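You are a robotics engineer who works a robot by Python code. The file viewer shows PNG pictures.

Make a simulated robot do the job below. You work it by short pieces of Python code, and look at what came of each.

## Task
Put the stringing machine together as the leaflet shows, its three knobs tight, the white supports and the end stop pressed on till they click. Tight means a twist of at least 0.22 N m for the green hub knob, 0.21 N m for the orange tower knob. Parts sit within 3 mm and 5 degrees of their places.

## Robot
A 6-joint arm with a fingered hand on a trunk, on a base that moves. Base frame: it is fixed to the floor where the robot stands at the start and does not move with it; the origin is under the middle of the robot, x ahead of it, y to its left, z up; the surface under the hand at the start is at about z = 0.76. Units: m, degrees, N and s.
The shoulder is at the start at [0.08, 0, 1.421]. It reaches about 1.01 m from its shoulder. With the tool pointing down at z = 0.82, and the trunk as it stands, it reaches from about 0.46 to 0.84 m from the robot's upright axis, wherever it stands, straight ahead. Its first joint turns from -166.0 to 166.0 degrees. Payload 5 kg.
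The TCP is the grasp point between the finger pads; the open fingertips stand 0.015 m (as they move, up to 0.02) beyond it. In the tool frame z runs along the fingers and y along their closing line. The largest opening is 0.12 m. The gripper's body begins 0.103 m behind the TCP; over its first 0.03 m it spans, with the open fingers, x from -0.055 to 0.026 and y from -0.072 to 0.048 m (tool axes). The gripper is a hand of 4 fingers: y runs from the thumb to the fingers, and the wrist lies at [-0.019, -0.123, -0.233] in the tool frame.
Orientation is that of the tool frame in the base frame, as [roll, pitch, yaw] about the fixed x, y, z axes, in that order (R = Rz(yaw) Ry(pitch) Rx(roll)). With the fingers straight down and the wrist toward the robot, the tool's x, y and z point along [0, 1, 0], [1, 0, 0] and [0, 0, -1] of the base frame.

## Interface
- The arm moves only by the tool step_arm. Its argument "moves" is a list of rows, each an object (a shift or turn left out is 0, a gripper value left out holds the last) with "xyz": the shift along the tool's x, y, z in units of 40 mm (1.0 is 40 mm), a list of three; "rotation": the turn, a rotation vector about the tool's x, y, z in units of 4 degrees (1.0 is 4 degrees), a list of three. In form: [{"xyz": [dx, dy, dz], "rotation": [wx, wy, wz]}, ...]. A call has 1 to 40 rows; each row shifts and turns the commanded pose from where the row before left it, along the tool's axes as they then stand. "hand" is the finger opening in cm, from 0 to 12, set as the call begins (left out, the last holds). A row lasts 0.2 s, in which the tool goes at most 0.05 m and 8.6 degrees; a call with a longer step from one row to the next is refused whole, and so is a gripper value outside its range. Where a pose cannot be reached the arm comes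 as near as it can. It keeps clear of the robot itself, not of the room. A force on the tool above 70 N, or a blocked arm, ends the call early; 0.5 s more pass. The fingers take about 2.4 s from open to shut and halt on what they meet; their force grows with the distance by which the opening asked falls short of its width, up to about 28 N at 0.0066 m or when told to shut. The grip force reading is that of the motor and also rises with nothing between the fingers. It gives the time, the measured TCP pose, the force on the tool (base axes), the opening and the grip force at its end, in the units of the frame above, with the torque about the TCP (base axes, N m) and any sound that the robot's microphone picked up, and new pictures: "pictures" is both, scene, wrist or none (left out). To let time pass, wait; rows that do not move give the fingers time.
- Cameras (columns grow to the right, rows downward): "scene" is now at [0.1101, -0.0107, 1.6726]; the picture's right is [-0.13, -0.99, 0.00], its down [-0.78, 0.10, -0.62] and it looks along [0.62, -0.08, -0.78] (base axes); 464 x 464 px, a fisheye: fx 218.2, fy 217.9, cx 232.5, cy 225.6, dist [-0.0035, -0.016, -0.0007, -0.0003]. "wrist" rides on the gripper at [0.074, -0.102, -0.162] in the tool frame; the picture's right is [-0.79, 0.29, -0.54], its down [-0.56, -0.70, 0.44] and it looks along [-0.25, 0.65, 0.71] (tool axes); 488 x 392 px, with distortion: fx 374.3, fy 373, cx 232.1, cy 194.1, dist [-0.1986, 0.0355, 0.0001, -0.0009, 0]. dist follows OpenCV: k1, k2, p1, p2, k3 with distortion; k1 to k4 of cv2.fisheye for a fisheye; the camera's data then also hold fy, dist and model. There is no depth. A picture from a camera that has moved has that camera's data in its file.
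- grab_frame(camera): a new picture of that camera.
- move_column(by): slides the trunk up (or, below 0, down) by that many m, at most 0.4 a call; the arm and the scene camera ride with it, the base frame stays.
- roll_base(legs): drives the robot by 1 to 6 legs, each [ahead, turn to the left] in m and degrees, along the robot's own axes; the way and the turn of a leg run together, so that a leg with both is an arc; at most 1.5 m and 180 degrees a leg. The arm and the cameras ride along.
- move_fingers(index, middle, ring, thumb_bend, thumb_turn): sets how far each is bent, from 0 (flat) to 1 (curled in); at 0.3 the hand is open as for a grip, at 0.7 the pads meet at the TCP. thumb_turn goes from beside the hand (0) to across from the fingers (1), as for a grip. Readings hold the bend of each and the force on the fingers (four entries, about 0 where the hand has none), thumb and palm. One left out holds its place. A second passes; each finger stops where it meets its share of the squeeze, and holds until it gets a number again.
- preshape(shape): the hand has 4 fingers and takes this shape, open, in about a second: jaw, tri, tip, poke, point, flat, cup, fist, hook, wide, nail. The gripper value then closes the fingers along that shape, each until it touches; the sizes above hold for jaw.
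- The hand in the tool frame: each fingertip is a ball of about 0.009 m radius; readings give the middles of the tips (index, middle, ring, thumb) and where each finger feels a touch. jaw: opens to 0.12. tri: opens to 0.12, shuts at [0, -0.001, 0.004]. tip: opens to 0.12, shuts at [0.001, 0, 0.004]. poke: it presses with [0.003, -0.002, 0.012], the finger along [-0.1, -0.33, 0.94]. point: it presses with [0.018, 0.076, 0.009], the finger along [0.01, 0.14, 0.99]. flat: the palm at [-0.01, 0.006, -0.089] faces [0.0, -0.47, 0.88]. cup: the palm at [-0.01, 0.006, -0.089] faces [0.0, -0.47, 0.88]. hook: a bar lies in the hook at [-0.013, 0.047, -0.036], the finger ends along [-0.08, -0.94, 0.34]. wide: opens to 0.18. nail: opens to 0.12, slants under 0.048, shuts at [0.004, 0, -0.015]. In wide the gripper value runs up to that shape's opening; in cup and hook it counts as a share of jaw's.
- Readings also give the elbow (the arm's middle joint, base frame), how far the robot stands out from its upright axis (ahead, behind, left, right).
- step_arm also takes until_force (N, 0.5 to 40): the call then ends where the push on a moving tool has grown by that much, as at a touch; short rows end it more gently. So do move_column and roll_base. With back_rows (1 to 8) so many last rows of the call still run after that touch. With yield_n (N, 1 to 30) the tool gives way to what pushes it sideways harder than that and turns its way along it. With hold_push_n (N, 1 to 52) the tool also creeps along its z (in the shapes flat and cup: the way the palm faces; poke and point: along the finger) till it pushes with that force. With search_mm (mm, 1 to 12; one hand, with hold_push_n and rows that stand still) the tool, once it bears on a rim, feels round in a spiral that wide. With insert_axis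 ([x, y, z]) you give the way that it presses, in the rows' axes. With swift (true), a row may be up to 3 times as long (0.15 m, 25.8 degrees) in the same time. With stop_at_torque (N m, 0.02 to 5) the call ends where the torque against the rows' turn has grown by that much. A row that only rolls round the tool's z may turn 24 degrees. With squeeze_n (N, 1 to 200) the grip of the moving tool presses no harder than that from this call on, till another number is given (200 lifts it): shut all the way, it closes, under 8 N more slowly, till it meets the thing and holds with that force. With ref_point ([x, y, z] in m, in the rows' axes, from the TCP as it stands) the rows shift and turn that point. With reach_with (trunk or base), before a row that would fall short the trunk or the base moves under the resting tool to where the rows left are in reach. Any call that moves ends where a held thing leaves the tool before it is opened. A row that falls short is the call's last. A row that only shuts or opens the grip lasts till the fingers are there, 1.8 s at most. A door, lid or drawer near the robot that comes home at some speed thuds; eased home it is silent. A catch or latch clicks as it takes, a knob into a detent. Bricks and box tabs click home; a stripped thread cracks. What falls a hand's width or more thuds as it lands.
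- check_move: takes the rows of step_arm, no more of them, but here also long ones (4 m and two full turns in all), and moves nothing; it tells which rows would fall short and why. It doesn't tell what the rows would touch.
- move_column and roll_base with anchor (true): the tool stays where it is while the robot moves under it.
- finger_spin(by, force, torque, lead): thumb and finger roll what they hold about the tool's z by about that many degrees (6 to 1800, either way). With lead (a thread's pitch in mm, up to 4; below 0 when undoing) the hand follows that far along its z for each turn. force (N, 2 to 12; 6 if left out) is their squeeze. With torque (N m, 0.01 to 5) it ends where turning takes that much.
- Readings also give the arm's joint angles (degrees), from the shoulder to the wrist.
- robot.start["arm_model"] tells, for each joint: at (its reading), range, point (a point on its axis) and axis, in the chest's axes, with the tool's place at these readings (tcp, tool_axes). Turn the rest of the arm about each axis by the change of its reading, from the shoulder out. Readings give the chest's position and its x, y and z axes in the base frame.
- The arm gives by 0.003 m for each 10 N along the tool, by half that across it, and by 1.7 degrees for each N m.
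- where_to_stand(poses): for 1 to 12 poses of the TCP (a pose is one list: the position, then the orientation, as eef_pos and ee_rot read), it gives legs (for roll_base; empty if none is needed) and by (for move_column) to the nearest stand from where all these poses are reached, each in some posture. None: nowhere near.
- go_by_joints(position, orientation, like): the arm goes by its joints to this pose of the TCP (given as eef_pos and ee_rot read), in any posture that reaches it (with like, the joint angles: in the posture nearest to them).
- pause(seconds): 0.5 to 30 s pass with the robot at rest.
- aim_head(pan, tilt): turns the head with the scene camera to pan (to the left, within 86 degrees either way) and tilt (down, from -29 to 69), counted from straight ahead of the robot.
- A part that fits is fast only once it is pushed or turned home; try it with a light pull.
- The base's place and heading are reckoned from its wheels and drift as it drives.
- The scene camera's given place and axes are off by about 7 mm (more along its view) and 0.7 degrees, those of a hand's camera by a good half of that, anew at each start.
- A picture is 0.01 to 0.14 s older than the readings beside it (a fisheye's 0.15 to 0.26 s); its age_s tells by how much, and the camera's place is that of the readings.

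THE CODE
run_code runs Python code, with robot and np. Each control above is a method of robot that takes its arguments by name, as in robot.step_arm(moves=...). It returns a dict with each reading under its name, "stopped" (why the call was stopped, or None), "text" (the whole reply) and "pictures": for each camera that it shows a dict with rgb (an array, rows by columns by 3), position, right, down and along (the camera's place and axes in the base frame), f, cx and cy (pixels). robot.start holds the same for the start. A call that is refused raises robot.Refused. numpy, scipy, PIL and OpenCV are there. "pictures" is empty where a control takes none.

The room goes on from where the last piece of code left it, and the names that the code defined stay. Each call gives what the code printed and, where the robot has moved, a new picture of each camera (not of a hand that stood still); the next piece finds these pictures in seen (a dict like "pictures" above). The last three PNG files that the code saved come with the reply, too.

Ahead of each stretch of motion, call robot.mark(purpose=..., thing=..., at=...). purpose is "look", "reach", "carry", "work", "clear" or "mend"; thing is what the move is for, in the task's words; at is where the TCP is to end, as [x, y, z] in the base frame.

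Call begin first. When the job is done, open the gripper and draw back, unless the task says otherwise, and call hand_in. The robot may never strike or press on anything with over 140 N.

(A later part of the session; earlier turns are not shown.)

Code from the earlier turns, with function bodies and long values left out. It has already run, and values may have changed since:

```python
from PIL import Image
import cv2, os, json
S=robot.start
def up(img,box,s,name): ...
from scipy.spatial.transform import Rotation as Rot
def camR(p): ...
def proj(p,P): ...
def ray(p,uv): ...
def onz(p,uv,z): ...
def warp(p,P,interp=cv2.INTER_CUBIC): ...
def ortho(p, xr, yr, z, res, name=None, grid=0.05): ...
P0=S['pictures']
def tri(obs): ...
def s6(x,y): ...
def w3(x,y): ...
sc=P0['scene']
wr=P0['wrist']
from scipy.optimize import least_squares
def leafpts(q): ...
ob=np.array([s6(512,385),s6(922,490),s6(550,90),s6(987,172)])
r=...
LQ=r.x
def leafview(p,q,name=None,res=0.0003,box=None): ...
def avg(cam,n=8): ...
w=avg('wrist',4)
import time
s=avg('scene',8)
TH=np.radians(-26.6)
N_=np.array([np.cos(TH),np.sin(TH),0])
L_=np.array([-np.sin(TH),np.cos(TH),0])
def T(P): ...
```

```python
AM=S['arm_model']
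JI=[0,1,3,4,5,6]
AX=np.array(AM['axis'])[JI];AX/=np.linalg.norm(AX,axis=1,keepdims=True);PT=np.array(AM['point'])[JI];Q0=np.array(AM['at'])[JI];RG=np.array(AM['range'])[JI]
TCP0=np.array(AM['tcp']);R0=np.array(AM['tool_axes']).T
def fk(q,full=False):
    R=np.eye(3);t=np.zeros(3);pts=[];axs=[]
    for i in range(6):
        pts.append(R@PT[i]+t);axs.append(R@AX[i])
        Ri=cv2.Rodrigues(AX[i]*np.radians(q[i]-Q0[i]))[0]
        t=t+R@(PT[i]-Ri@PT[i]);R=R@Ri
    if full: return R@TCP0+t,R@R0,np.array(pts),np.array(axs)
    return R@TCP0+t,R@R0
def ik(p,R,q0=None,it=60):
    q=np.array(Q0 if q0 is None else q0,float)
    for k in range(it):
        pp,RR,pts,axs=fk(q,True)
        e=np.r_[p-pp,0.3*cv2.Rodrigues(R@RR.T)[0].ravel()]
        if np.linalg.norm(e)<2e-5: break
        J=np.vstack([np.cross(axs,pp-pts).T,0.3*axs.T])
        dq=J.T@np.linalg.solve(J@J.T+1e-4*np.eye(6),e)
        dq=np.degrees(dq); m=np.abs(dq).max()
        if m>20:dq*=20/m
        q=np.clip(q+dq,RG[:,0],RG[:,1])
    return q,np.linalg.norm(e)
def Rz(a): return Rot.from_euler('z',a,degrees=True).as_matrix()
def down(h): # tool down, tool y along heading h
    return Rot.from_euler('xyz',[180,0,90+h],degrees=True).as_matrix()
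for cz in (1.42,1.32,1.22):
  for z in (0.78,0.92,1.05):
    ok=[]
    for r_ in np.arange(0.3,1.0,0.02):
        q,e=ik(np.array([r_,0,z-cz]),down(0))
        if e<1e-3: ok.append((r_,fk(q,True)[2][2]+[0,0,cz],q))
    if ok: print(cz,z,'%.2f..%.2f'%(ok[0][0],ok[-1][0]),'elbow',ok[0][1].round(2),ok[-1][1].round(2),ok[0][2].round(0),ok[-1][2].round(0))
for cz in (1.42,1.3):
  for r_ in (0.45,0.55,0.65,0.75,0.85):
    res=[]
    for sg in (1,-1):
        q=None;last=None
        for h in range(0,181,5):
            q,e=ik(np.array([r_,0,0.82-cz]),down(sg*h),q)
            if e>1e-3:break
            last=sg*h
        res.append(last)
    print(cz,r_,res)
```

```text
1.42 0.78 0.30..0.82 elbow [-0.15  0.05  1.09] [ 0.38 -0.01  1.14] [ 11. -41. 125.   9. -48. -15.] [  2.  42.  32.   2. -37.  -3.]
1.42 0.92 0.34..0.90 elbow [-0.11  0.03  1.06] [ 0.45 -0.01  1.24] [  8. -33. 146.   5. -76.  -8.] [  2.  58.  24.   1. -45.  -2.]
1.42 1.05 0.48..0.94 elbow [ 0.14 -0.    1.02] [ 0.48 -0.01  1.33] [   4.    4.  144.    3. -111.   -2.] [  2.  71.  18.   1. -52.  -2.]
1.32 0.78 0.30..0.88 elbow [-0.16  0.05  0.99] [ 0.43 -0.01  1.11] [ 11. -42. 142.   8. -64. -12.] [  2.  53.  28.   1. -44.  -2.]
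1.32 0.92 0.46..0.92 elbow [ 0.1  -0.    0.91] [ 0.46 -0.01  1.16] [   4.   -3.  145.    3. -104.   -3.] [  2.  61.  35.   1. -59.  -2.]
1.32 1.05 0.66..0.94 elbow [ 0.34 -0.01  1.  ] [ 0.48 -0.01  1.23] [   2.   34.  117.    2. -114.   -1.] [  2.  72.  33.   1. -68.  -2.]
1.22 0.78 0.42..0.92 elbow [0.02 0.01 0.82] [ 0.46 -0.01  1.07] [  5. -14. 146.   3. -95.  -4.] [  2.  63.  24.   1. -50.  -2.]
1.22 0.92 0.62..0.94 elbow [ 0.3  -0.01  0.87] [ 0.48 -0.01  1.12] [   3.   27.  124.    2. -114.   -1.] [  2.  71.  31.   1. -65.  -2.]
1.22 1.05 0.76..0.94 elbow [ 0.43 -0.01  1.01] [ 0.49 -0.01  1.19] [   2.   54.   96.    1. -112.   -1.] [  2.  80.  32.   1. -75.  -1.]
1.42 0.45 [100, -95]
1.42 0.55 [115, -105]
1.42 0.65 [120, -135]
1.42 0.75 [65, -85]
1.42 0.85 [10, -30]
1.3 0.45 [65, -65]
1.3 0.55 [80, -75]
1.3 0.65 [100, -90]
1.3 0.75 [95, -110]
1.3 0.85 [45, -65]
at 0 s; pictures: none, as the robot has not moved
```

```python
ST={'r':S}
def cur():
    r=ST['r'];return np.array(r['eef_pos']),Rot.from_euler('xyz',r['ee_rot'],degrees=True).as_matrix()
def rows_to(poses,start=None):
    p,R=cur() if start is None else start
    rows=[]
    for p2,R2 in poses:
        rows.append({'xyz':(R.T@(np.array(p2)-p)/0.04).tolist(),'rotation':(Rot.from_matrix(R.T@R2).as_rotvec(degrees=True)/4).tolist()})
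        p,R=np.array(p2),R2
    return rows
c=robot.check_move(moves=rows_to([([0.42,0,0.82],down(0))]));print({k:v for k,v in c.items()})
for az in (0,30,60,90):
  for r_,z in ((0.32,.82),(0.36,.82),(0.40,.82),(0.36,.92),(0.40,.92),(0.78,0.78)):
    d=Rz(az)@[1,0,0]
    c=robot.check_move(moves=rows_to([(np.array([0.08,0,0.95])+0.55*d,down(az)),(np.array([0.08,0,z])+r_*d,down(az))]))
    print(az,r_,z,c['text'][:200].replace('\n',' | '))
```

```text
{'stopped': None, 'text': "would fall short: row 1 (row 1: the arm would meet the robot's body; short by 0.047 m and 0.0 degrees; the last pose is in reach with the trunk moved by -0.15 m; with reach_with the robot looks for a place from which the rows are in reach)\nfingertips at the last pose, as now bent (base frame): [[0.489, 0.008, 0.816], [0.49, -0.014, 0.815], [0.489, -0.036, 0.82], [0.352, 0.0, 0.818]]", 'would fall short': "row 1 (row 1: the arm would meet the robot's body; short by 0.047 m and 0.0 degrees; the last pose is in reach with the trunk moved by -0.15 m; with reach_with the robot looks for a place from which the rows are in reach)", 'fingertips at the last pose, as now bent (base frame)': [[0.489, 0.008, 0.816], [0.49, -0.014, 0.815], [0.489, -0.036, 0.82], [0.352, 0.0, 0.818]], 'pictures': {}}
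0 0.32 0.82 would fall short: row 2 (row 2: the arm would meet the robot's body; short by 0.064 m and 0.0 degrees; no clear posture reaches the last pose from here; it does with the base -0.1 m ahead and 0.0 to t
0 0.36 0.82 would fall short: row 2 (row 2: the arm would meet the robot's body; short by 0.024 m and 0.0 degrees; the last pose is in reach with the trunk moved by -0.1 m; with reach_with the robot looks for a p
0 0.4 0.82 every row is in reach | fingertips at the last pose, as now bent (base frame): [[0.549, 0.008, 0.816], [0.55, -0.014, 0.815], [0.549, -0.036, 0.82], [0.412, 0.0, 0.818]]
0 0.36 0.92 every row is in reach | fingertips at the last pose, as now bent (base frame): [[0.509, 0.008, 0.916], [0.51, -0.014, 0.915], [0.509, -0.036, 0.92], [0.372, 0.0, 0.918]]
0 0.4 0.92 every row is in reach | fingertips at the last pose, as now bent (base frame): [[0.549, 0.008, 0.916], [0.55, -0.014, 0.915], [0.549, -0.036, 0.92], [0.412, 0.0, 0.918]]
0 0.78 0.78 would fall short: row 2 (row 2: the arm is stretched; short by 0.024 m and 0.0 degrees; the last pose is in reach with the trunk moved by -0.05 m; with reach_with the robot looks for a place from whic
30 0.32 0.82 would fall short: row 2 (row 2: the arm would meet the robot's body; short by 0.069 m and 0.0 degrees; no clear posture reaches the last pose from here; it does with the base -0.1 m ahead and 0.0 to t
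30 0.36 0.82 would fall short: row 2 (row 2: the arm would meet the robot's body; short by 0.029 m and 0.0 degrees; the last pose is in reach with the trunk moved by -0.1 m; with reach_with the robot looks for a p
30 0.4 0.82 every row is in reach | fingertips at the last pose, as now bent (base frame): [[0.482, 0.241, 0.816], [0.494, 0.223, 0.815], [0.505, 0.204, 0.82], [0.368, 0.166, 0.818]]
30 0.36 0.92 every row is in reach | fingertips at the last pose, as now bent (base frame): [[0.448, 0.221, 0.916], [0.459, 0.203, 0.915], [0.47, 0.184, 0.92], [0.333, 0.146, 0.918]]
30 0.4 0.92 every row is in reach | fingertips at the last pose, as now bent (base frame): [[0.482, 0.241, 0.916], [0.494, 0.223, 0.915], [0.505, 0.204, 0.92], [0.368, 0.166, 0.918]]
30 0.78 0.78 would fall short: row 2 (row 2: the arm is stretched; short by 0.024 m and 0.0 degrees; the last pose is in reach with the trunk moved by -0.05 m; with reach_with the robot looks for a place from whic
60 0.32 0.82 would fall short: row 2 (row 2: the arm would meet the robot's body; short by 0.027 m and 0.0 degrees; the last pose is in reach with the trunk moved by -0.15 m; with reach_with the robot looks for a 
60 0.36 0.82 every row is in reach | fingertips at the last pose, as now bent (base frame): [[0.288, 0.375, 0.816], [0.308, 0.365, 0.815], [0.327, 0.354, 0.82], [0.226, 0.253, 0.818]]
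60 0.4 0.82 every row is in reach | fingertips at the last pose, as now bent (base frame): [[0.308, 0.41, 0.816], [0.328, 0.4, 0.815], [0.347, 0.389, 0.82], [0.247, 0.287, 0.818]]
60 0.36 0.92 every row is in reach | fingertips at the last pose, as now bent (base frame): [[0.288, 0.375, 0.916], [0.308, 0.365, 0.915], [0.327, 0.354, 0.92], [0.226, 0.253, 0.918]]
60 0.4 0.92 every row is in reach | fingertips at the last pose, as now bent (base frame): [[0.308, 0.41, 0.916], [0.328, 0.4, 0.915], [0.347, 0.389, 0.92], [0.247, 0.287, 0.918]]
60 0.78 0.78 would fall short: row 2 (row 2: the arm is stretched; short by 0.022 m and 0.0 degrees; the last pose is in reach with the trunk moved by -0.05 m; with reach_with the robot looks for a place from whic
90 0.32 0.82 every row is in reach | fingertips at the last pose, as now bent (base frame): [[0.073, 0.389, 0.816], [0.095, 0.39, 0.815], [0.117, 0.39, 0.82], [0.081, 0.252, 0.818]]
90 0.36 0.82 every row is in reach | fingertips at the last pose, as now bent (base frame): [[0.073, 0.429, 0.816], [0.095, 0.43, 0.815], [0.117, 0.43, 0.82], [0.081, 0.292, 0.818]]
90 0.4 0.82 every row is in reach | fingertips at the last pose, as now bent (base frame): [[0.073, 0.469, 0.816], [0.095, 0.47, 0.815], [0.117, 0.47, 0.82], [0.081, 0.332, 0.818]]
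90 0.36 0.92 every row is in reach | fingertips at the last pose, as now bent (base frame): [[0.073, 0.429, 0.916], [0.095, 0.43, 0.915], [0.117, 0.43, 0.92], [0.081, 0.292, 0.918]]
90 0.4 0.92 every row is in reach | fingertips at the last pose, as now bent (base frame): [[0.073, 0.469, 0.916], [0.095, 0.47, 0.915], [0.117, 0.47, 0.92], [0.081, 0.332, 0.918]]
90 0.78 0.78 would fall short: row 2 (row 2: the arm is stretched; short by 0.022 m and 0.0 degrees; the last pose is in reach with the trunk moved by -0.05 m; with reach_with the robot looks for a place from whic
at 0 s; pictures: scene, wrist
```

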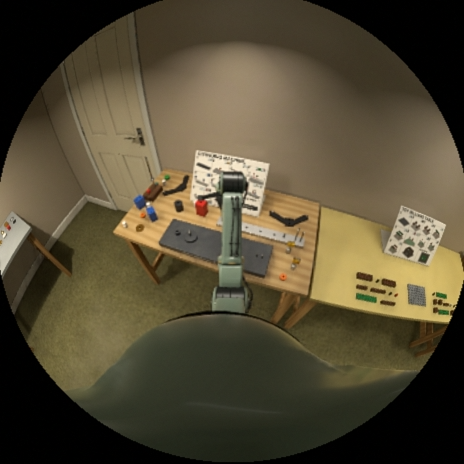

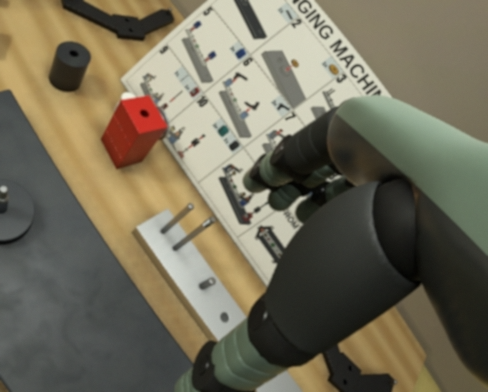

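```python
LOG=[]
def show(r,keys=('t','stopped','eef_pos','ee_rot','wrist_force','wrist_torque','width','finger_force')):
    ST['r']={**ST['r'],**{k:v for k,v in r.items() if k!='pictures'}}
    known={'t','stopped','eef_pos','ee_rot','wrist_force','wrist_torque','width','finger_force','shape','bend','finger forces','fingertips','joint angles','elbow','trunk travel left (down, up)','robot x, y, heading','stands out','chest position','chest axes','head pan, tilt','pictures','text'}
    print(' '.join('%s=%s'%(k,r.get(k)) for k in keys if r.get(k) is not None),{k:v for k,v in r.items() if k not in known})
    return r
tgt=0.12*N_+0.42*L_
a=np.degrees(np.arctan2(tgt[1],tgt[0]));d=np.hypot(*tgt[:2])
print(tgt,a,d)
robot.mark(purpose='reach',thing='stringing machine and its leaflet',at=(tgt+Rz(-26.6)@np.array([0.712,-0.056,1.03])).round(3).tolist())
r=show(robot.roll_base(legs=[[0,a],[d,0],[0,-26.6-a]]))
print(r['text'])
```

```text
[0.29535733 0.32181369 0.        ] 47.454604099077144 0.43680659335683103
t=9.3 eef_pos=[0.9125, -0.0549, 1.0307] ee_rot=[180.0, 0.0, 62.8] wrist_force=[-0.2, -0.2, 1.0] wrist_torque=[0.01, -0.03, 0.01] width=0.1198 finger_force=0.1 {}
t: 9.3
eef_pos: [0.9125, -0.0549, 1.0307]
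ee_rot: [180.0, 0.0, 62.8]
wrist_force: [-0.2, -0.2, 1.0]
wrist_torque: [0.01, -0.03, 0.01]
width: 0.1198
finger_force: 0.1
shape: jaw
bend: [0.3, 0.3, 0.3, 0.3, 0.97]
finger forces: [0.0, 0.0, 0.0, 0.1, 0.0, 0.0]
fingertips: [[0.0077, 0.0684, 0.0041], [-0.0138, 0.069, 0.0052], [-0.0365, 0.0694, 0.0008], [0.0, -0.069, 0.0018]]
joint angles: [8.4, 28.1, 0.0, 100.8, 5.0, -92.2, -6.5]
elbow: [0.5589, 0.1545, 1.0789]
trunk travel left (down, up): [-0.7, 0.14]
robot x, y, heading: [0.3031, 0.3177, -27.1]
stands out: [0.804, 0.296, 0.338, 0.338]
chest position: [0.3019, 0.3197, 1.4214]
chest axes: [[0.89, -0.456, -0.0001], [0.456, 0.89, -0.0002], [0.0001, 0.0001, 1.0]]
head pan, tilt: [-7.6, 51.5]
at 9 s; pictures: scene, wrist
```

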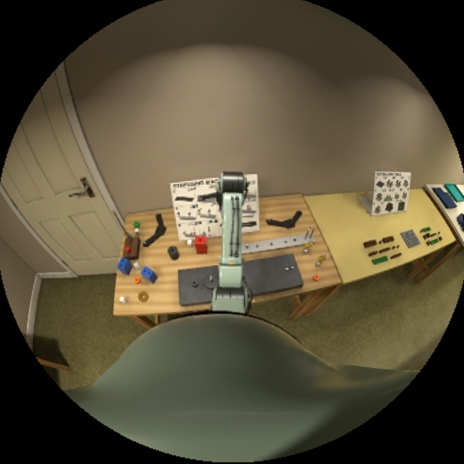

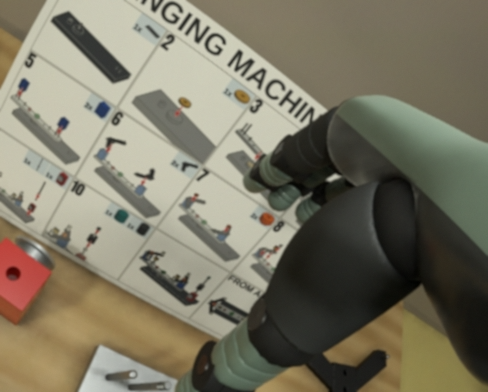

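```python
WO=np.array([0.3019,0.3197,0]);WR=Rz(-27.13)
def toW(p): return WR.T@(np.asarray(p,float)-WO)
def toB(p): return WR@np.asarray(p,float)+WO
def cur():
    r=ST['r'];return toW(r['eef_pos']),WR.T@Rot.from_euler('xyz',r['ee_rot'],degrees=True).as_matrix()
def picW(p):
    p=dict(p);p['position']=toW(p['position'])
    for k in('right','down','along'):p[k]=WR.T@p[k]
    return p
PIC={}
def snap(cam,name,n=4):
    p=picW(avg(cam,n));p['tool']=cur();p['tips']=np.array(ST['r']['fingertips']);p['cam']=cam;p['q']=ST['r']['joint angles'];PIC[name]=p;return p
s1=snap('scene','s1',8);w1=snap('wrist','w1',8)
ortho(s1,(0.35,1.05),(-0.65,0.55),0.76,0.0008,'a.png')
c=toW([LQ[0],LQ[1],0]);LQ1=np.array([c[0],c[1],LQ[2]+np.radians(27.13),LQ[3],LQ[4],LQ[5]]);print(LQ1)
leafview(w1,LQ1,'b.png')
up(s1['rgb'],(105,170,345,325),6,'c.png')
```

```text
[ 0.77189978 -0.03963678  0.00512016  0.52541471  0.42112393  0.29848689]
at 9 s; pictures: a.png, b.png, c.png
```

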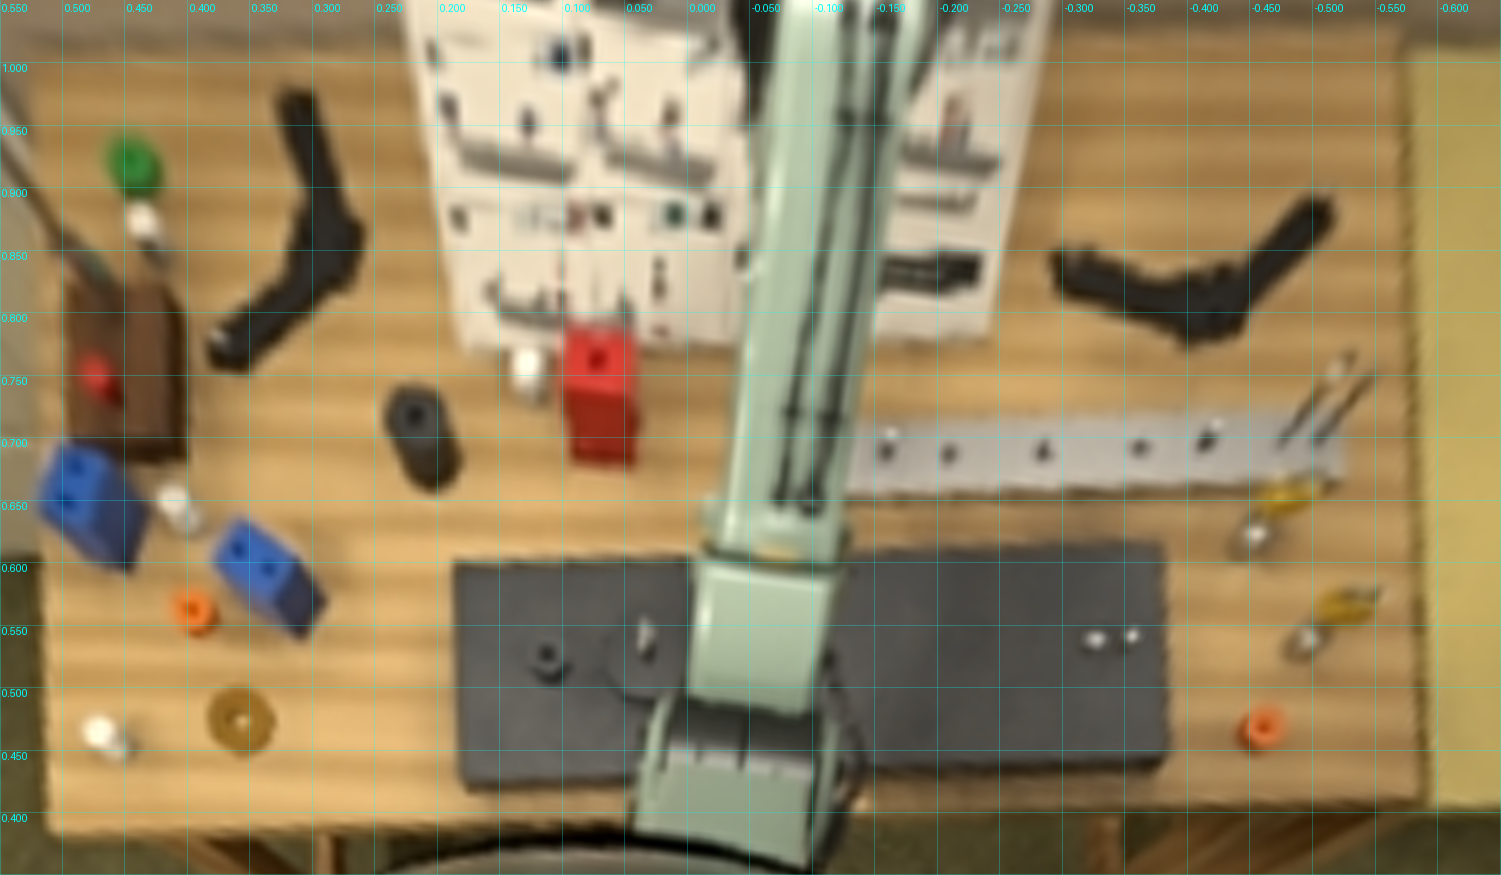

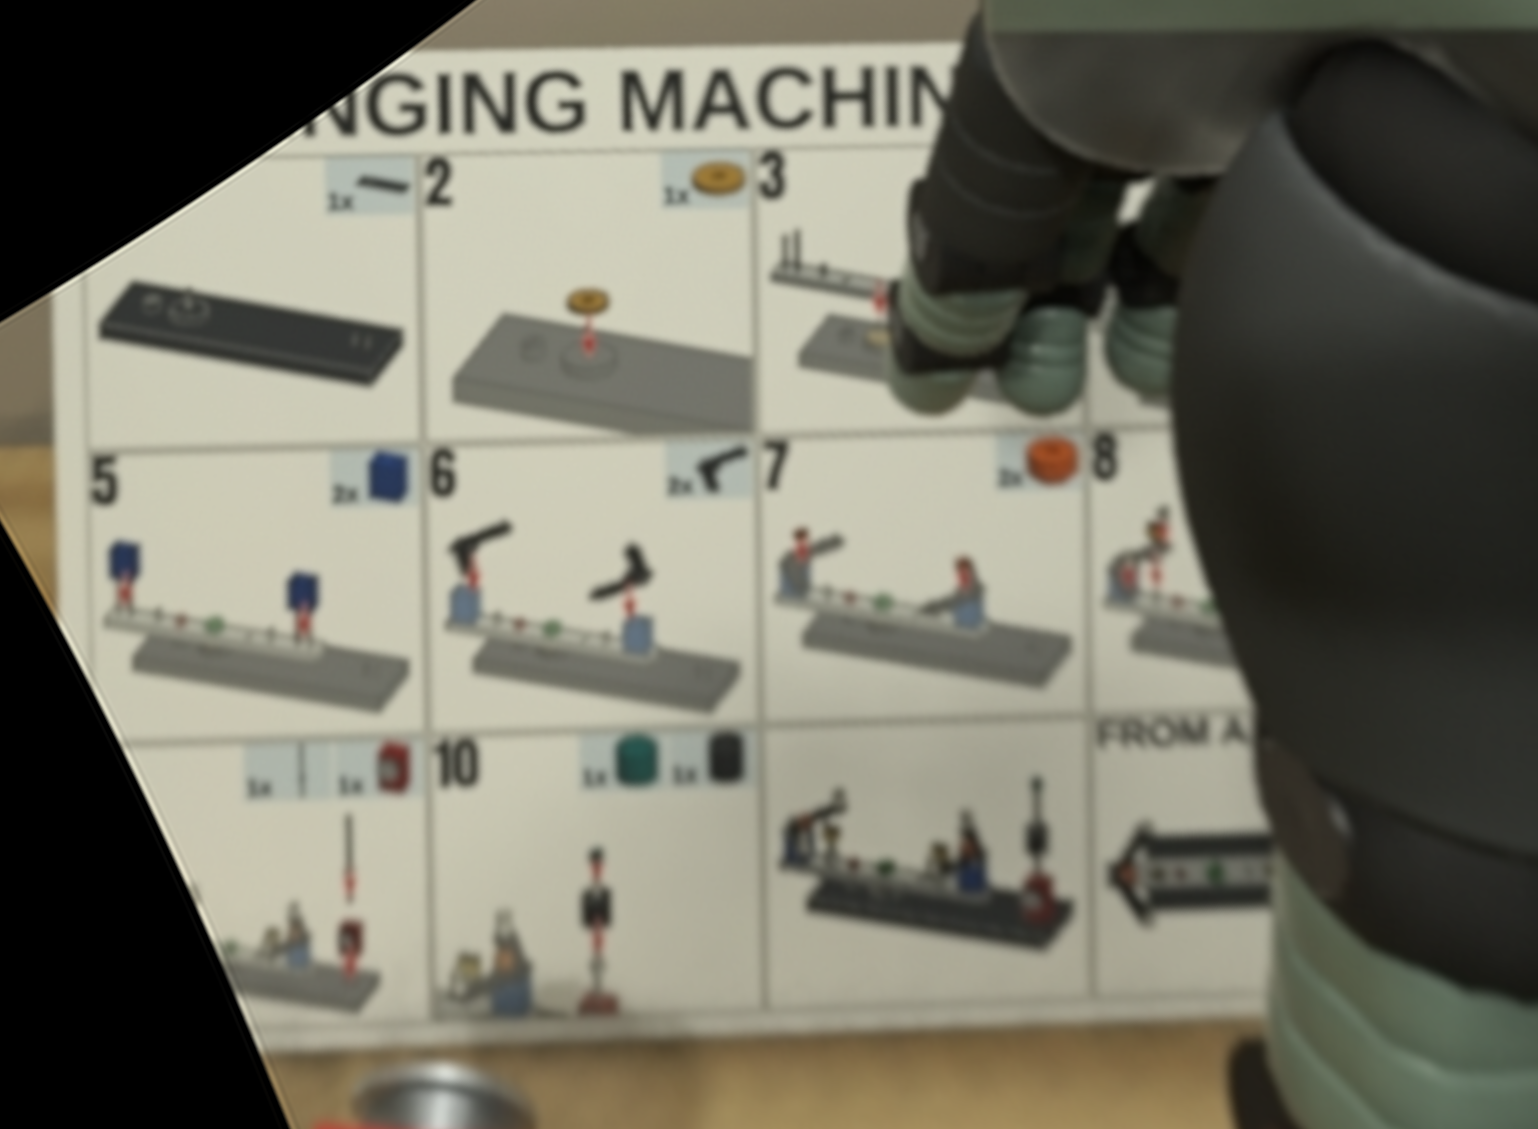

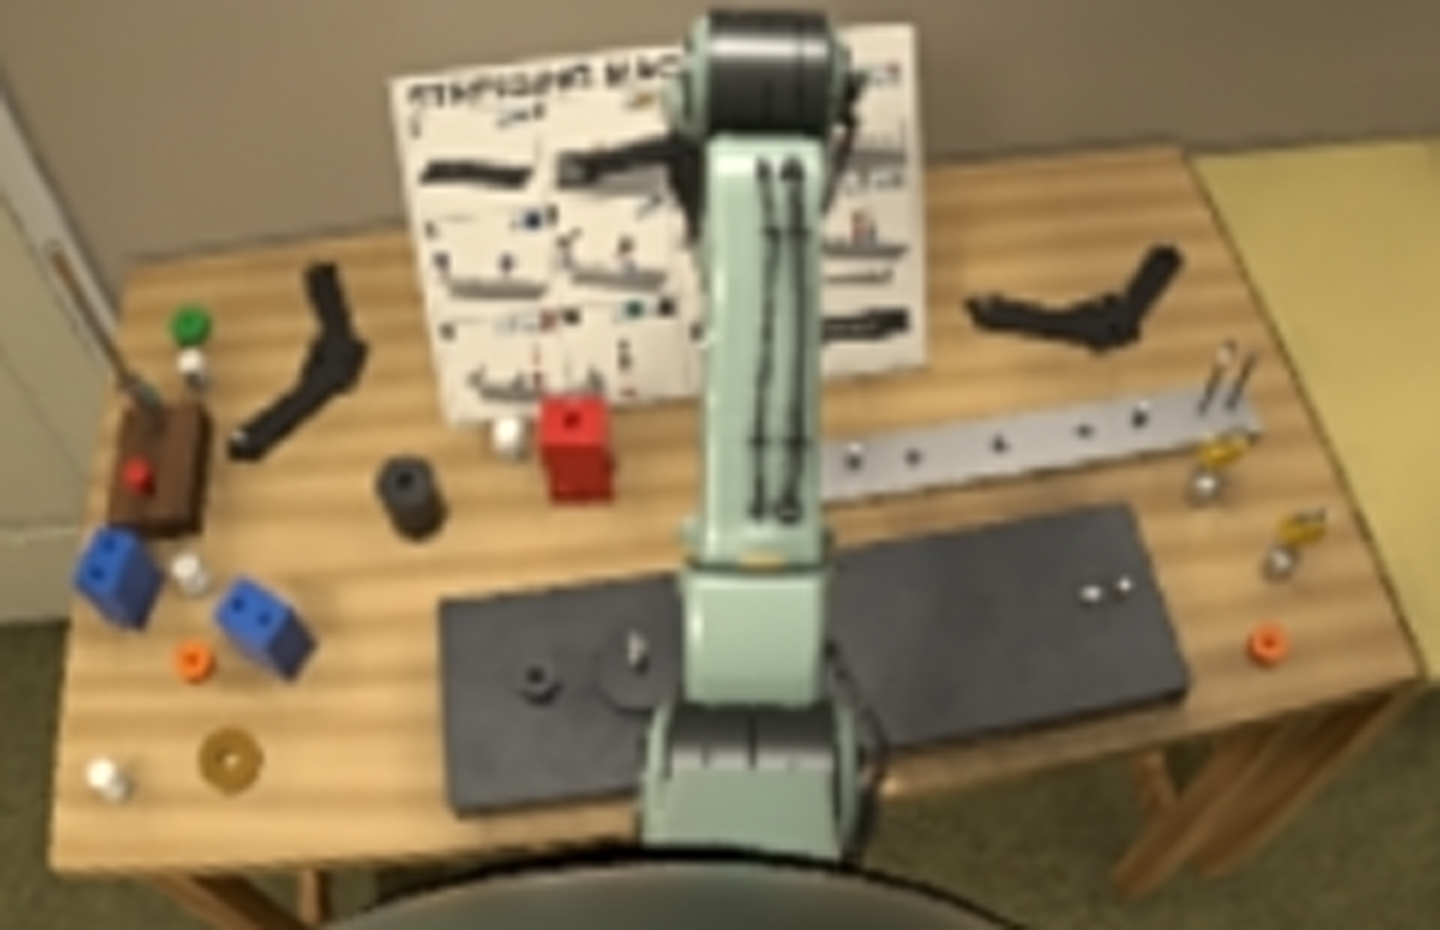

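```python
pt,Rt=w1['tool']
CAMp=Rt.T@(w1['position']-pt);CAMR=Rt.T@camR(w1);print(CAMp,CAMR.T)
def wcam(p,R):
    c={k:w1[k] for k in('f','fy','cx','cy','dist','model')}
    c['position']=p+R@CAMp;M=R@CAMR;c['right'],c['down'],c['along']=M.T;return c
OCC=np.array([(240,185),(250,165),(290,132),(335,102),(360,92),(395,97),(488,145),(488,392),(172,392),(192,353),(213,338),(252,298),(277,253),(296,224),(280,214),(265,207)],np.int32)
mask=np.ones((392,488),np.uint8);cv2.fillPoly(mask,[OCC],0);mask[0]=mask[-1]=0;mask[:,0]=mask[:,-1]=0
from scipy import ndimage as ndi
big=np.zeros((1200,1300),np.uint8);big[400:792,400:888]=mask
SD=ndi.distance_transform_edt(big)-ndi.distance_transform_edt(1-big)
def clear(uv):
    uv=np.nan_to_num(uv,nan=-390);return ndi.map_coordinates(SD,[uv[...,1]+400,uv[...,0]+400],order=1,mode='nearest')
SH=np.array([0,0,1.421])
def ikW(p,R,q0=None,cz=None):
    if cz is None: cz=ST['r']['chest position'][2]
    return ik(np.asarray(p)-[0,0,cz],R,q0)
c,l,upv,_=leafpts(LQ1);W_,H_=LQ1[4:]
def LP(a,b): return c+l*W_/2+upv*H_-a*l-b*upv
pts=np.array([LP(a,b) for a in np.linspace(.215,.415,4) for b in np.linspace(.035,.275,5)])
nrm=np.cross(upv,l);nrm*=np.sign(-nrm[0])
HP=np.array([[0.008,0.069,0.004],[-0.036,0.07,0],[0,-0.07,0],[0,0.085,-0.05],[0.074,-0.102,-0.162]])
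def cost(x):
    p=x[:3];R=Rot.from_rotvec(x[3:]).as_matrix()@down(0)
    cam=wcam(p,R);uv=proj(cam,pts)
    a=np.linalg.norm(proj(cam,pts+l*0.001)-uv,axis=1);b=np.linalg.norm(proj(cam,pts+upv*0.001)-uv,axis=1)
    hp=p+HP@R.T
    return -np.nan_to_num(np.mean(np.minimum(a,b)))*10+0.05*np.sum(np.maximum(0,4-clear(uv)))+200*np.sum(np.maximum(0,0.05-(hp-c)@nrm))+200*np.sum(np.maximum(0,0.92-hp[:,2]))+1.0*np.sum(x[3:]**2)
from scipy.optimize import minimize
best=None
for i in range(6):
    r_=minimize(cost,np.r_[[0.73,-0.2,1.0]+np.random.randn(3)*0.02,np.random.randn(3)*0.2],method='Powell')
    R=Rot.from_rotvec(r_.x[3:]).as_matrix()@down(0)
    print(round(r_.fun,2),r_.x[:3].round(3),np.degrees(r_.x[3:]).round(0),clear(proj(wcam(r_.x[:3],R),pts)).min().round(0),ikW(r_.x[:3],R))
    if best is None or r_.fun<best.fun:best=r_
```

```text
[ 0.07369966 -0.10140128 -0.1617    ] [[-0.78764991  0.28932809 -0.5439    ]
 [-0.56205695 -0.69898076  0.4422    ]
 [-0.25215217  0.65397743  0.7132    ]]
-6.23 [ 0.668 -0.229  1.205] [-28.   6.  18.] 4.0 (array([  19.01790485,   45.09442731,  106.13637893,   -1.82105063,
       -115.        ,  -47.28015244]), np.float64(0.0027339315987098913))
-6.81 [ 0.692 -0.212  1.153] [-13.  11.   2.] 4.0 (array([  18.32355063,   45.97175017,   94.53298621,   -2.18572226,
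       -112.37526222,  -25.56779962]), np.float64(5.920923165443641e-08))
-7.97 [ 0.757 -0.222  1.062] [ 1. 16. -7.] 4.0 (array([ 20.73754905,  51.72510664,  65.27317287,   4.95360231,
       -96.576794  , -12.52729529]), np.float64(6.132581065959885e-07))
-8.91 [ 0.728 -0.297  0.956] [ 13. -14.  20.] 4.0 (array([ 39.64520711,  42.44892227,  52.79311539,  50.51200576,
       -76.11135756, -60.02156504]), np.float64(1.679524066464895e-05))
-8.21 [ 0.684 -0.148  1.059] [-11.  -1. -12.] 4.0 (array([ 11.62423271,  27.4114037 , 107.00185567,  -8.44365942,
       -95.20428995,  -7.22648086]), np.float64(2.3343463453036443e-07))
-8.38 [ 0.76  -0.254  1.048] [4. 9. 7.] 4.0 (array([ 26.6220364 ,  51.69830239,  61.10020292,  18.03060211,
       -90.72968144, -27.99135585]), np.float64(1.8938280258786047e-06))
at 9 s; pictures: none, as the robot has not moved
```

```python
from scipy.spatial.transform import Slerp
def path(wps,v=0.04,w=7.5,blend=0.04,start=None,ease=True,vend=None):
    """smooth path through waypoints -> list of poses, one per row"""
    p0,R0_=cur() if start is None else start
    P=[np.array(p0)];Rs=[R0_]
    for p,R in wps: P.append(np.array(p,float));Rs.append(Rs[-1] if R is None else R)
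    P=np.array(P);RR=Rot.from_matrix(np.array(Rs))
    seg=np.array([max(np.linalg.norm(P[i+1]-P[i]),(RR[i].inv()*RR[i+1]).magnitude()*180/np.pi/w*v,1e-6) for i in range(len(P)-1)])
    s=np.r_[0,np.cumsum(seg)];Ltot=s[-1];sl=Slerp(s,RR)
    def lin(t): 
        t=np.clip(t,0,Ltot);return np.stack([np.interp(t,s,P[:,k]) for k in range(3)],-1),sl(t)
    def at(t):
        b=min(blend,t,Ltot-t)
        if b<1e-5 or len(P)==2: p,R=lin(np.array([t]));return p[0],R[0].as_matrix()
        p,R=lin(t+np.linspace(-b,b,15));return p.mean(0),R.mean().as_matrix()
    n=max(1,int(np.ceil(Ltot/v-1e-9)))
    if ease and n>=2:
        n+=2;ww=np.ones(n);ww[0]=.45;ww[-1]=.25;ww[-2]=min(ww[-2],.65)
    else: ww=np.ones(n)
    ts=np.cumsum(ww)/ww.sum()*Ltot
    return [at(t) for t in ts]
def chk(poses,verbose=False):
    q=np.array(ST['r']['joint angles'])[JI];worst=0;el=[];jump=0
    for p,R in poses:
        q2,e=ikW(p,R,q);jump=max(jump,np.abs(q2-q).max());q=q2;worst=max(worst,e);el.append(fk(q,True)[2][2]+[0,0,ST['r']['chest position'][2]])
    el=np.array(el)
    return dict(err=round(worst,4),q=q.round(0).tolist(),elbow_minx=el[:,0].min().round(3),elbow_minz=el[:,2].min().round(3),jump=round(jump,1))
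def hd(R): return np.degrees(np.arctan2(R[1,1],R[0,1]))
def rep(r):
    ST['r']={**ST['r'],**{k:v for k,v in r.items() if k!='pictures'}};ST['last']=r
    known={'t','stopped','eef_pos','ee_rot','wrist_force','wrist_torque','width','finger_force','shape','bend','finger forces','fingertips','joint angles','elbow','trunk travel left (down, up)','robot x, y, heading','stands out','chest position','chest axes','head pan, tilt','pictures','text'}
    p,R=cur();tilt=Rot.from_matrix(R@down(hd(R)).T).as_rotvec(degrees=True)
    print('t=%.1f'%ST['r']['t'],'p',p.round(4).tolist(),'h %.1f'%hd(R),'tilt',tilt[:2].round(1).tolist(),'F',(WR.T@ST['r']['wrist_force']).round(1).tolist(),'M',(WR.T@ST['r']['wrist_torque']).round(2).tolist(),'w',ST['r']['width'],'ff',ST['r']['finger forces'],'cz',ST['r']['chest position'][2],'STOP:%s'%r['stopped'] if r.get('stopped') else '',{k:v for k,v in r.items() if k not in known} or '')
    return r
def go(wps,v=0.04,w=7.5,blend=0.04,ease=True,check=True,extra=0,**kw):
    poses=path(wps,v,w,blend,ease=ease)
    rows=rows_to(poses)+[{'xyz':[0,0,0]}]*extra
    assert len(rows)<=40,len(rows)
    if check:
        c=robot.check_move(moves=rows)
        if not c['text'].startswith('every'):
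            print(chk(poses));raise RuntimeError(c['text'])
    return rep(robot.step_arm(moves=rows,**kw))
def mark(purpose,thing,p): robot.mark(purpose=purpose,thing=thing,at=toB(p).round(4).tolist())
r_=minimize(cost,np.r_[[0.73,-0.26,1.0],np.radians([5,0,7])],method='Nelder-Mead',options=dict(maxiter=3000))
pL=r_.x[:3];RL=Rot.from_rotvec(r_.x[3:]).as_matrix()@down(0);print(r_.fun,pL,np.degrees(r_.x[3:]),chk(path([(pL,RL)])))
print(((pL+HP@RL.T)-c)@nrm)
```

```text
-8.882454498279468 [ 0.72611609 -0.25574776  1.02681792] [ 5.13116933e+00 -5.13767736e-03  7.14324263e+00] {'err': np.float64(0.0), 'q': [31.0, 40.0, 77.0, 25.0, -88.0, -30.0], 'elbow_minx': np.float64(0.306), 'elbow_minz': np.float64(1.083), 'jump': np.float64(4.9)}
[0.11301885 0.1076405  0.23281596 0.12488049 0.35137349]
at 9 s; pictures: none, as the robot has not moved
```

```python
mark('look','leaflet',pL)
go([(pL,RL)])
w2=snap('wrist','w2',12);s2=snap('scene','s2',8)
leafview(w2,LQ1,'a.png',res=0.0002,box=(0.18,0.44,0.0,0.3))
ortho(s2,(0.35,1.05),(-0.65,0.55),0.76,0.0008,'b.png')
```

```text
t=11.2 p [0.7235, -0.2548, 1.0263] h 7.5 tilt [5.4, 0.4] F [0.1, 0.5, 0.1] M [-0.02, -0.01, 0.0] w 0.1198 ff [0.0, 0.0, 0.0, 0.1, 0.1, 0.0] cz 1.4214  {"joints allow a turn about the tool's z of": [130.0, -50.0]}
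at 11 s; pictures: scene, wrist, a.png, b.png
```

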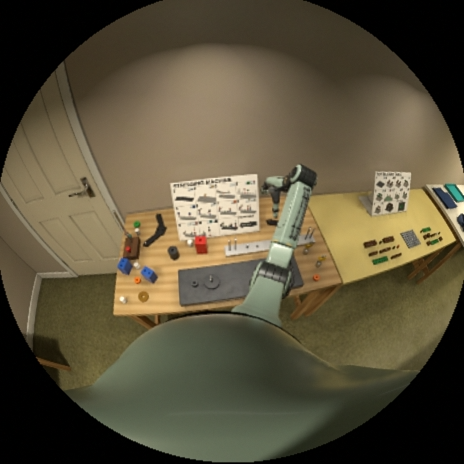

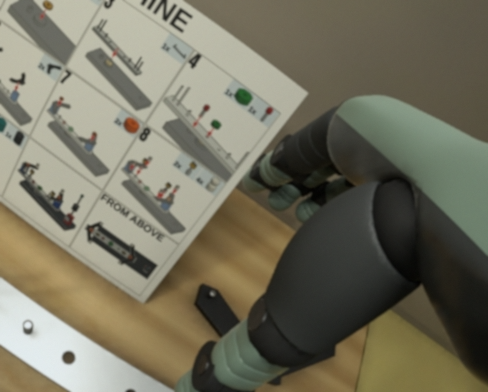

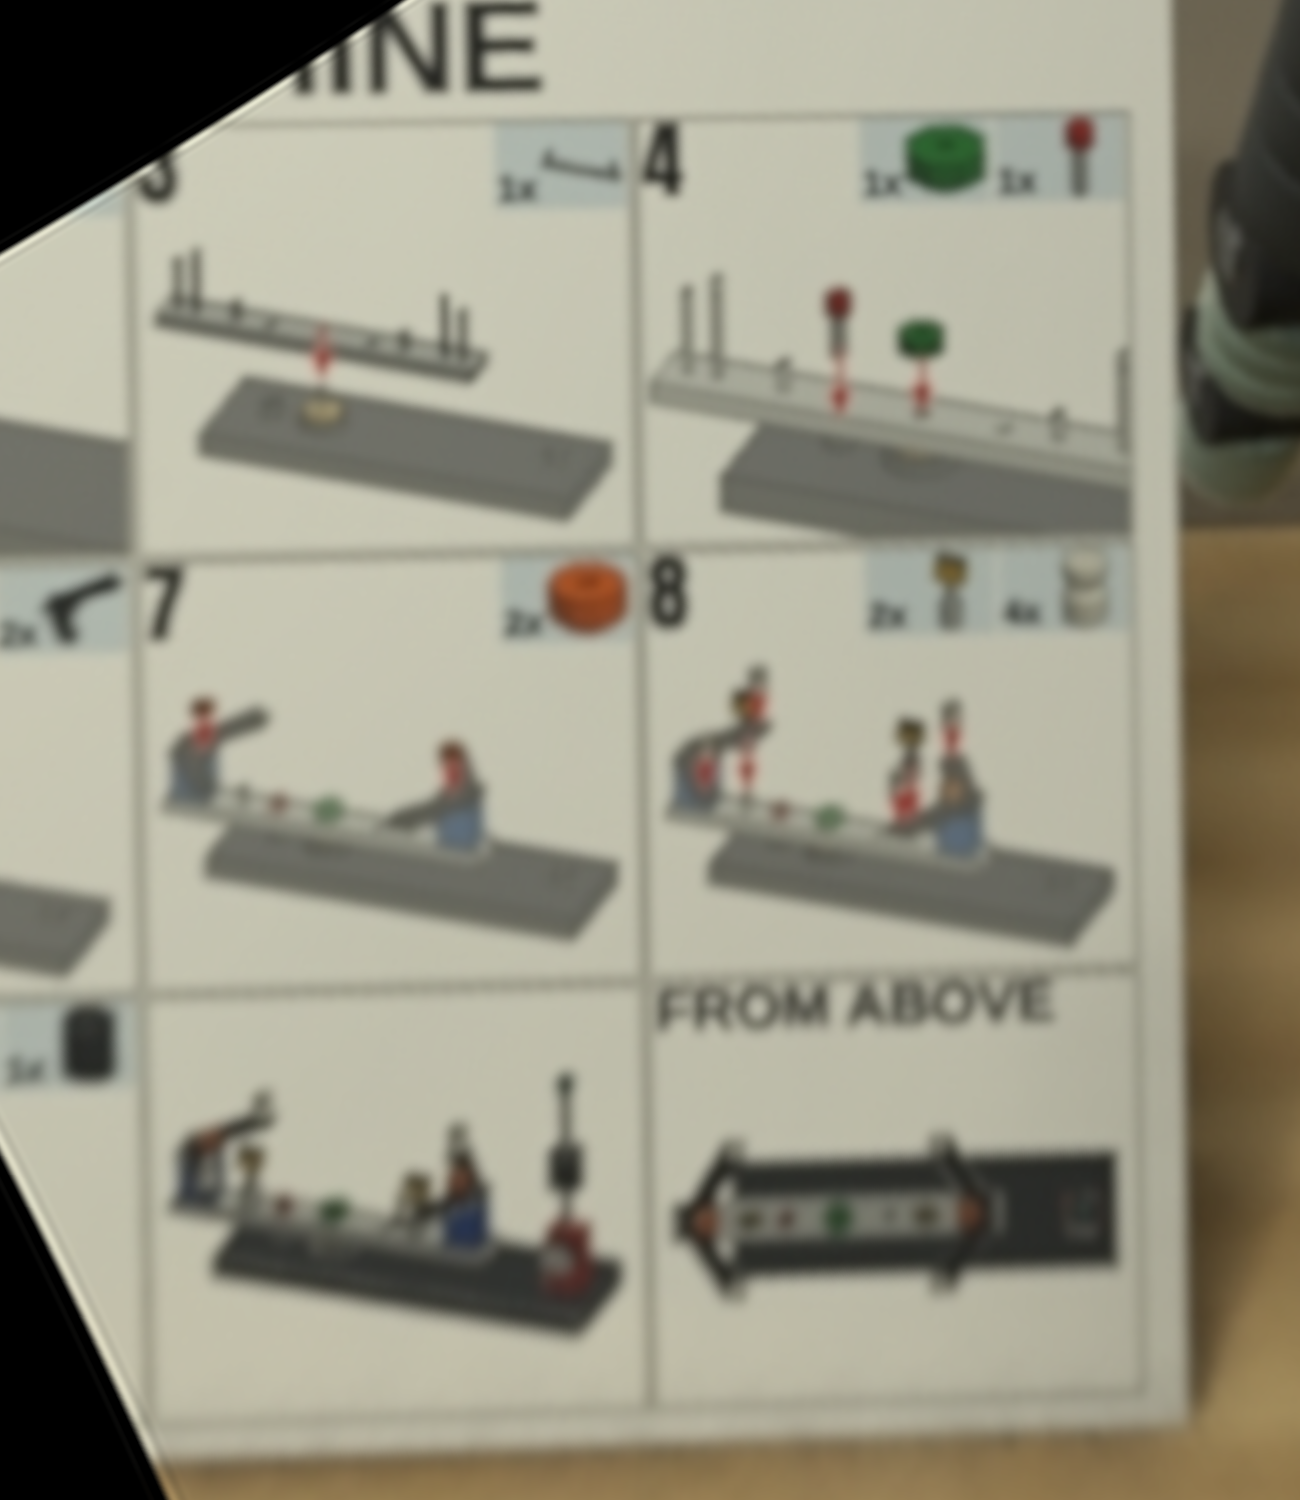

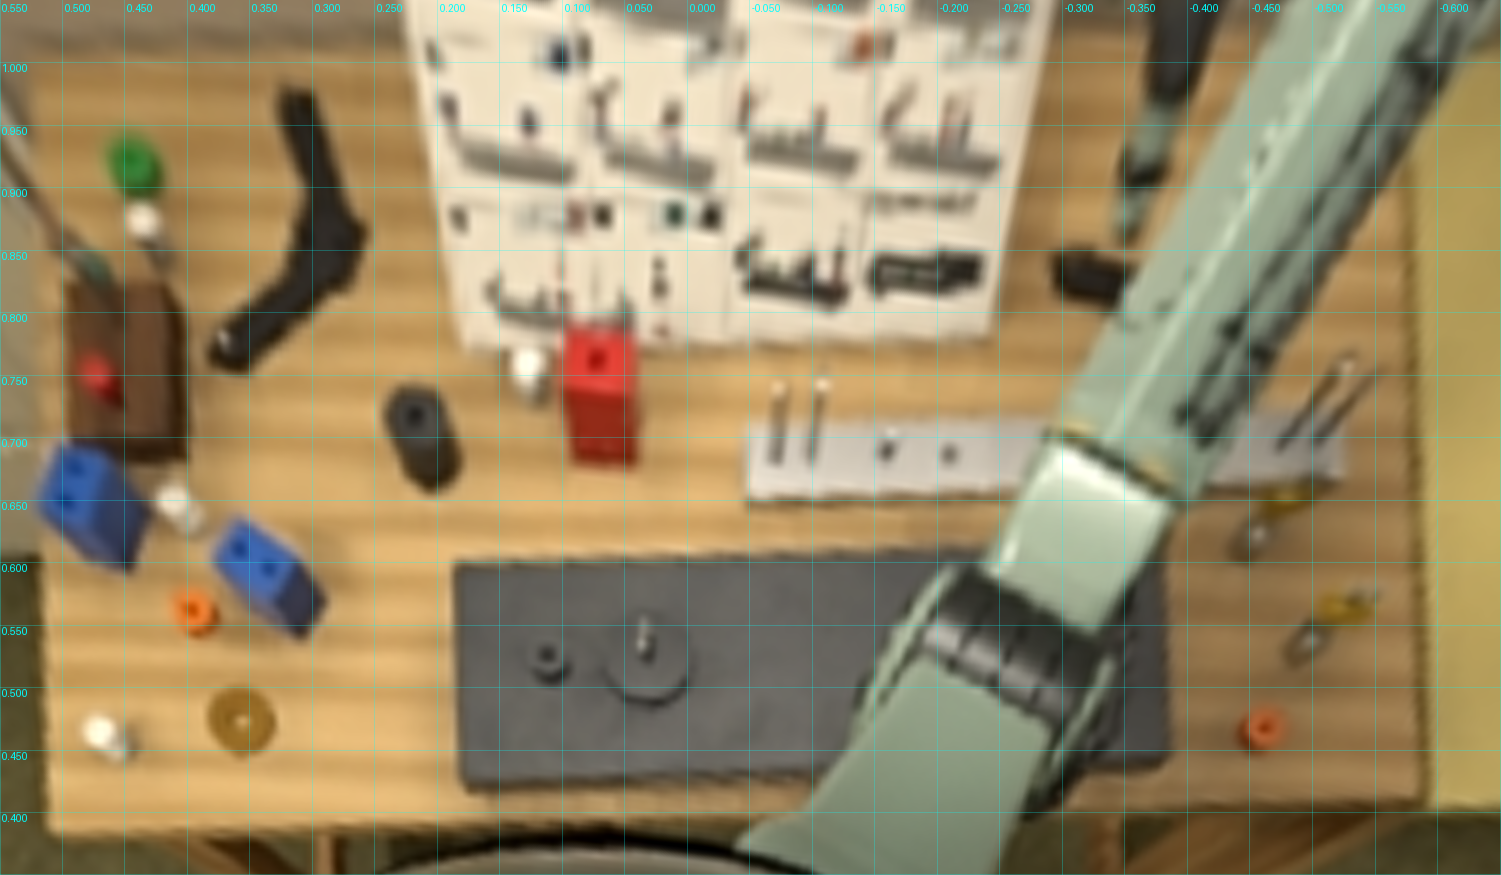

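```python
def avgf(cam,n):
    acc=0
    for i in range(n):
        g=robot.grab_frame(camera=cam);p=g['pictures'][cam];acc=acc+p['rgb'].astype(np.float32)
    return acc/n,g
t0=time.time();f,g=avgf('wrist',60);print(time.time()-t0,g.get('t'),[k for k in g])
def decon(f,sig=1.0,k=0.004):
    f=f.astype(np.float32);pad=16;F=np.pad(f,((pad,pad),(pad,pad),(0,0)),mode='reflect')
    fy=np.fft.fftfreq(F.shape[0])[:,None];fx=np.fft.fftfreq(F.shape[1])[None]
    H=np.exp(-2*np.pi**2*sig**2*(fx**2+fy**2));G=H*(1+k)/(H*H+k)
    o=np.real(np.fft.ifft2(np.fft.fft2(F,axes=(0,1))*G[...,None],axes=(0,1)))[pad:-pad,pad:-pad]
    return np.clip(o,0,255).astype(np.uint8)
w2d=dict(w2);w2d['rgb']=decon(f,1.0,0.002)
leafview(w2d,LQ1,'a.png',res=0.00015,box=(0.2,0.41,0.105,0.28))
w1d=dict(w1);w1d['rgb']=decon(w1['rgb'],1.0,0.008)
leafview(w1d,LQ1,'b.png',res=0.0002,box=(0.03,0.33,0.105,0.28))
```

```text
21.196861505508423 None ['stopped', 'text', 'taken', 'pictures']
at 11 s; pictures: a.png, b.png
```

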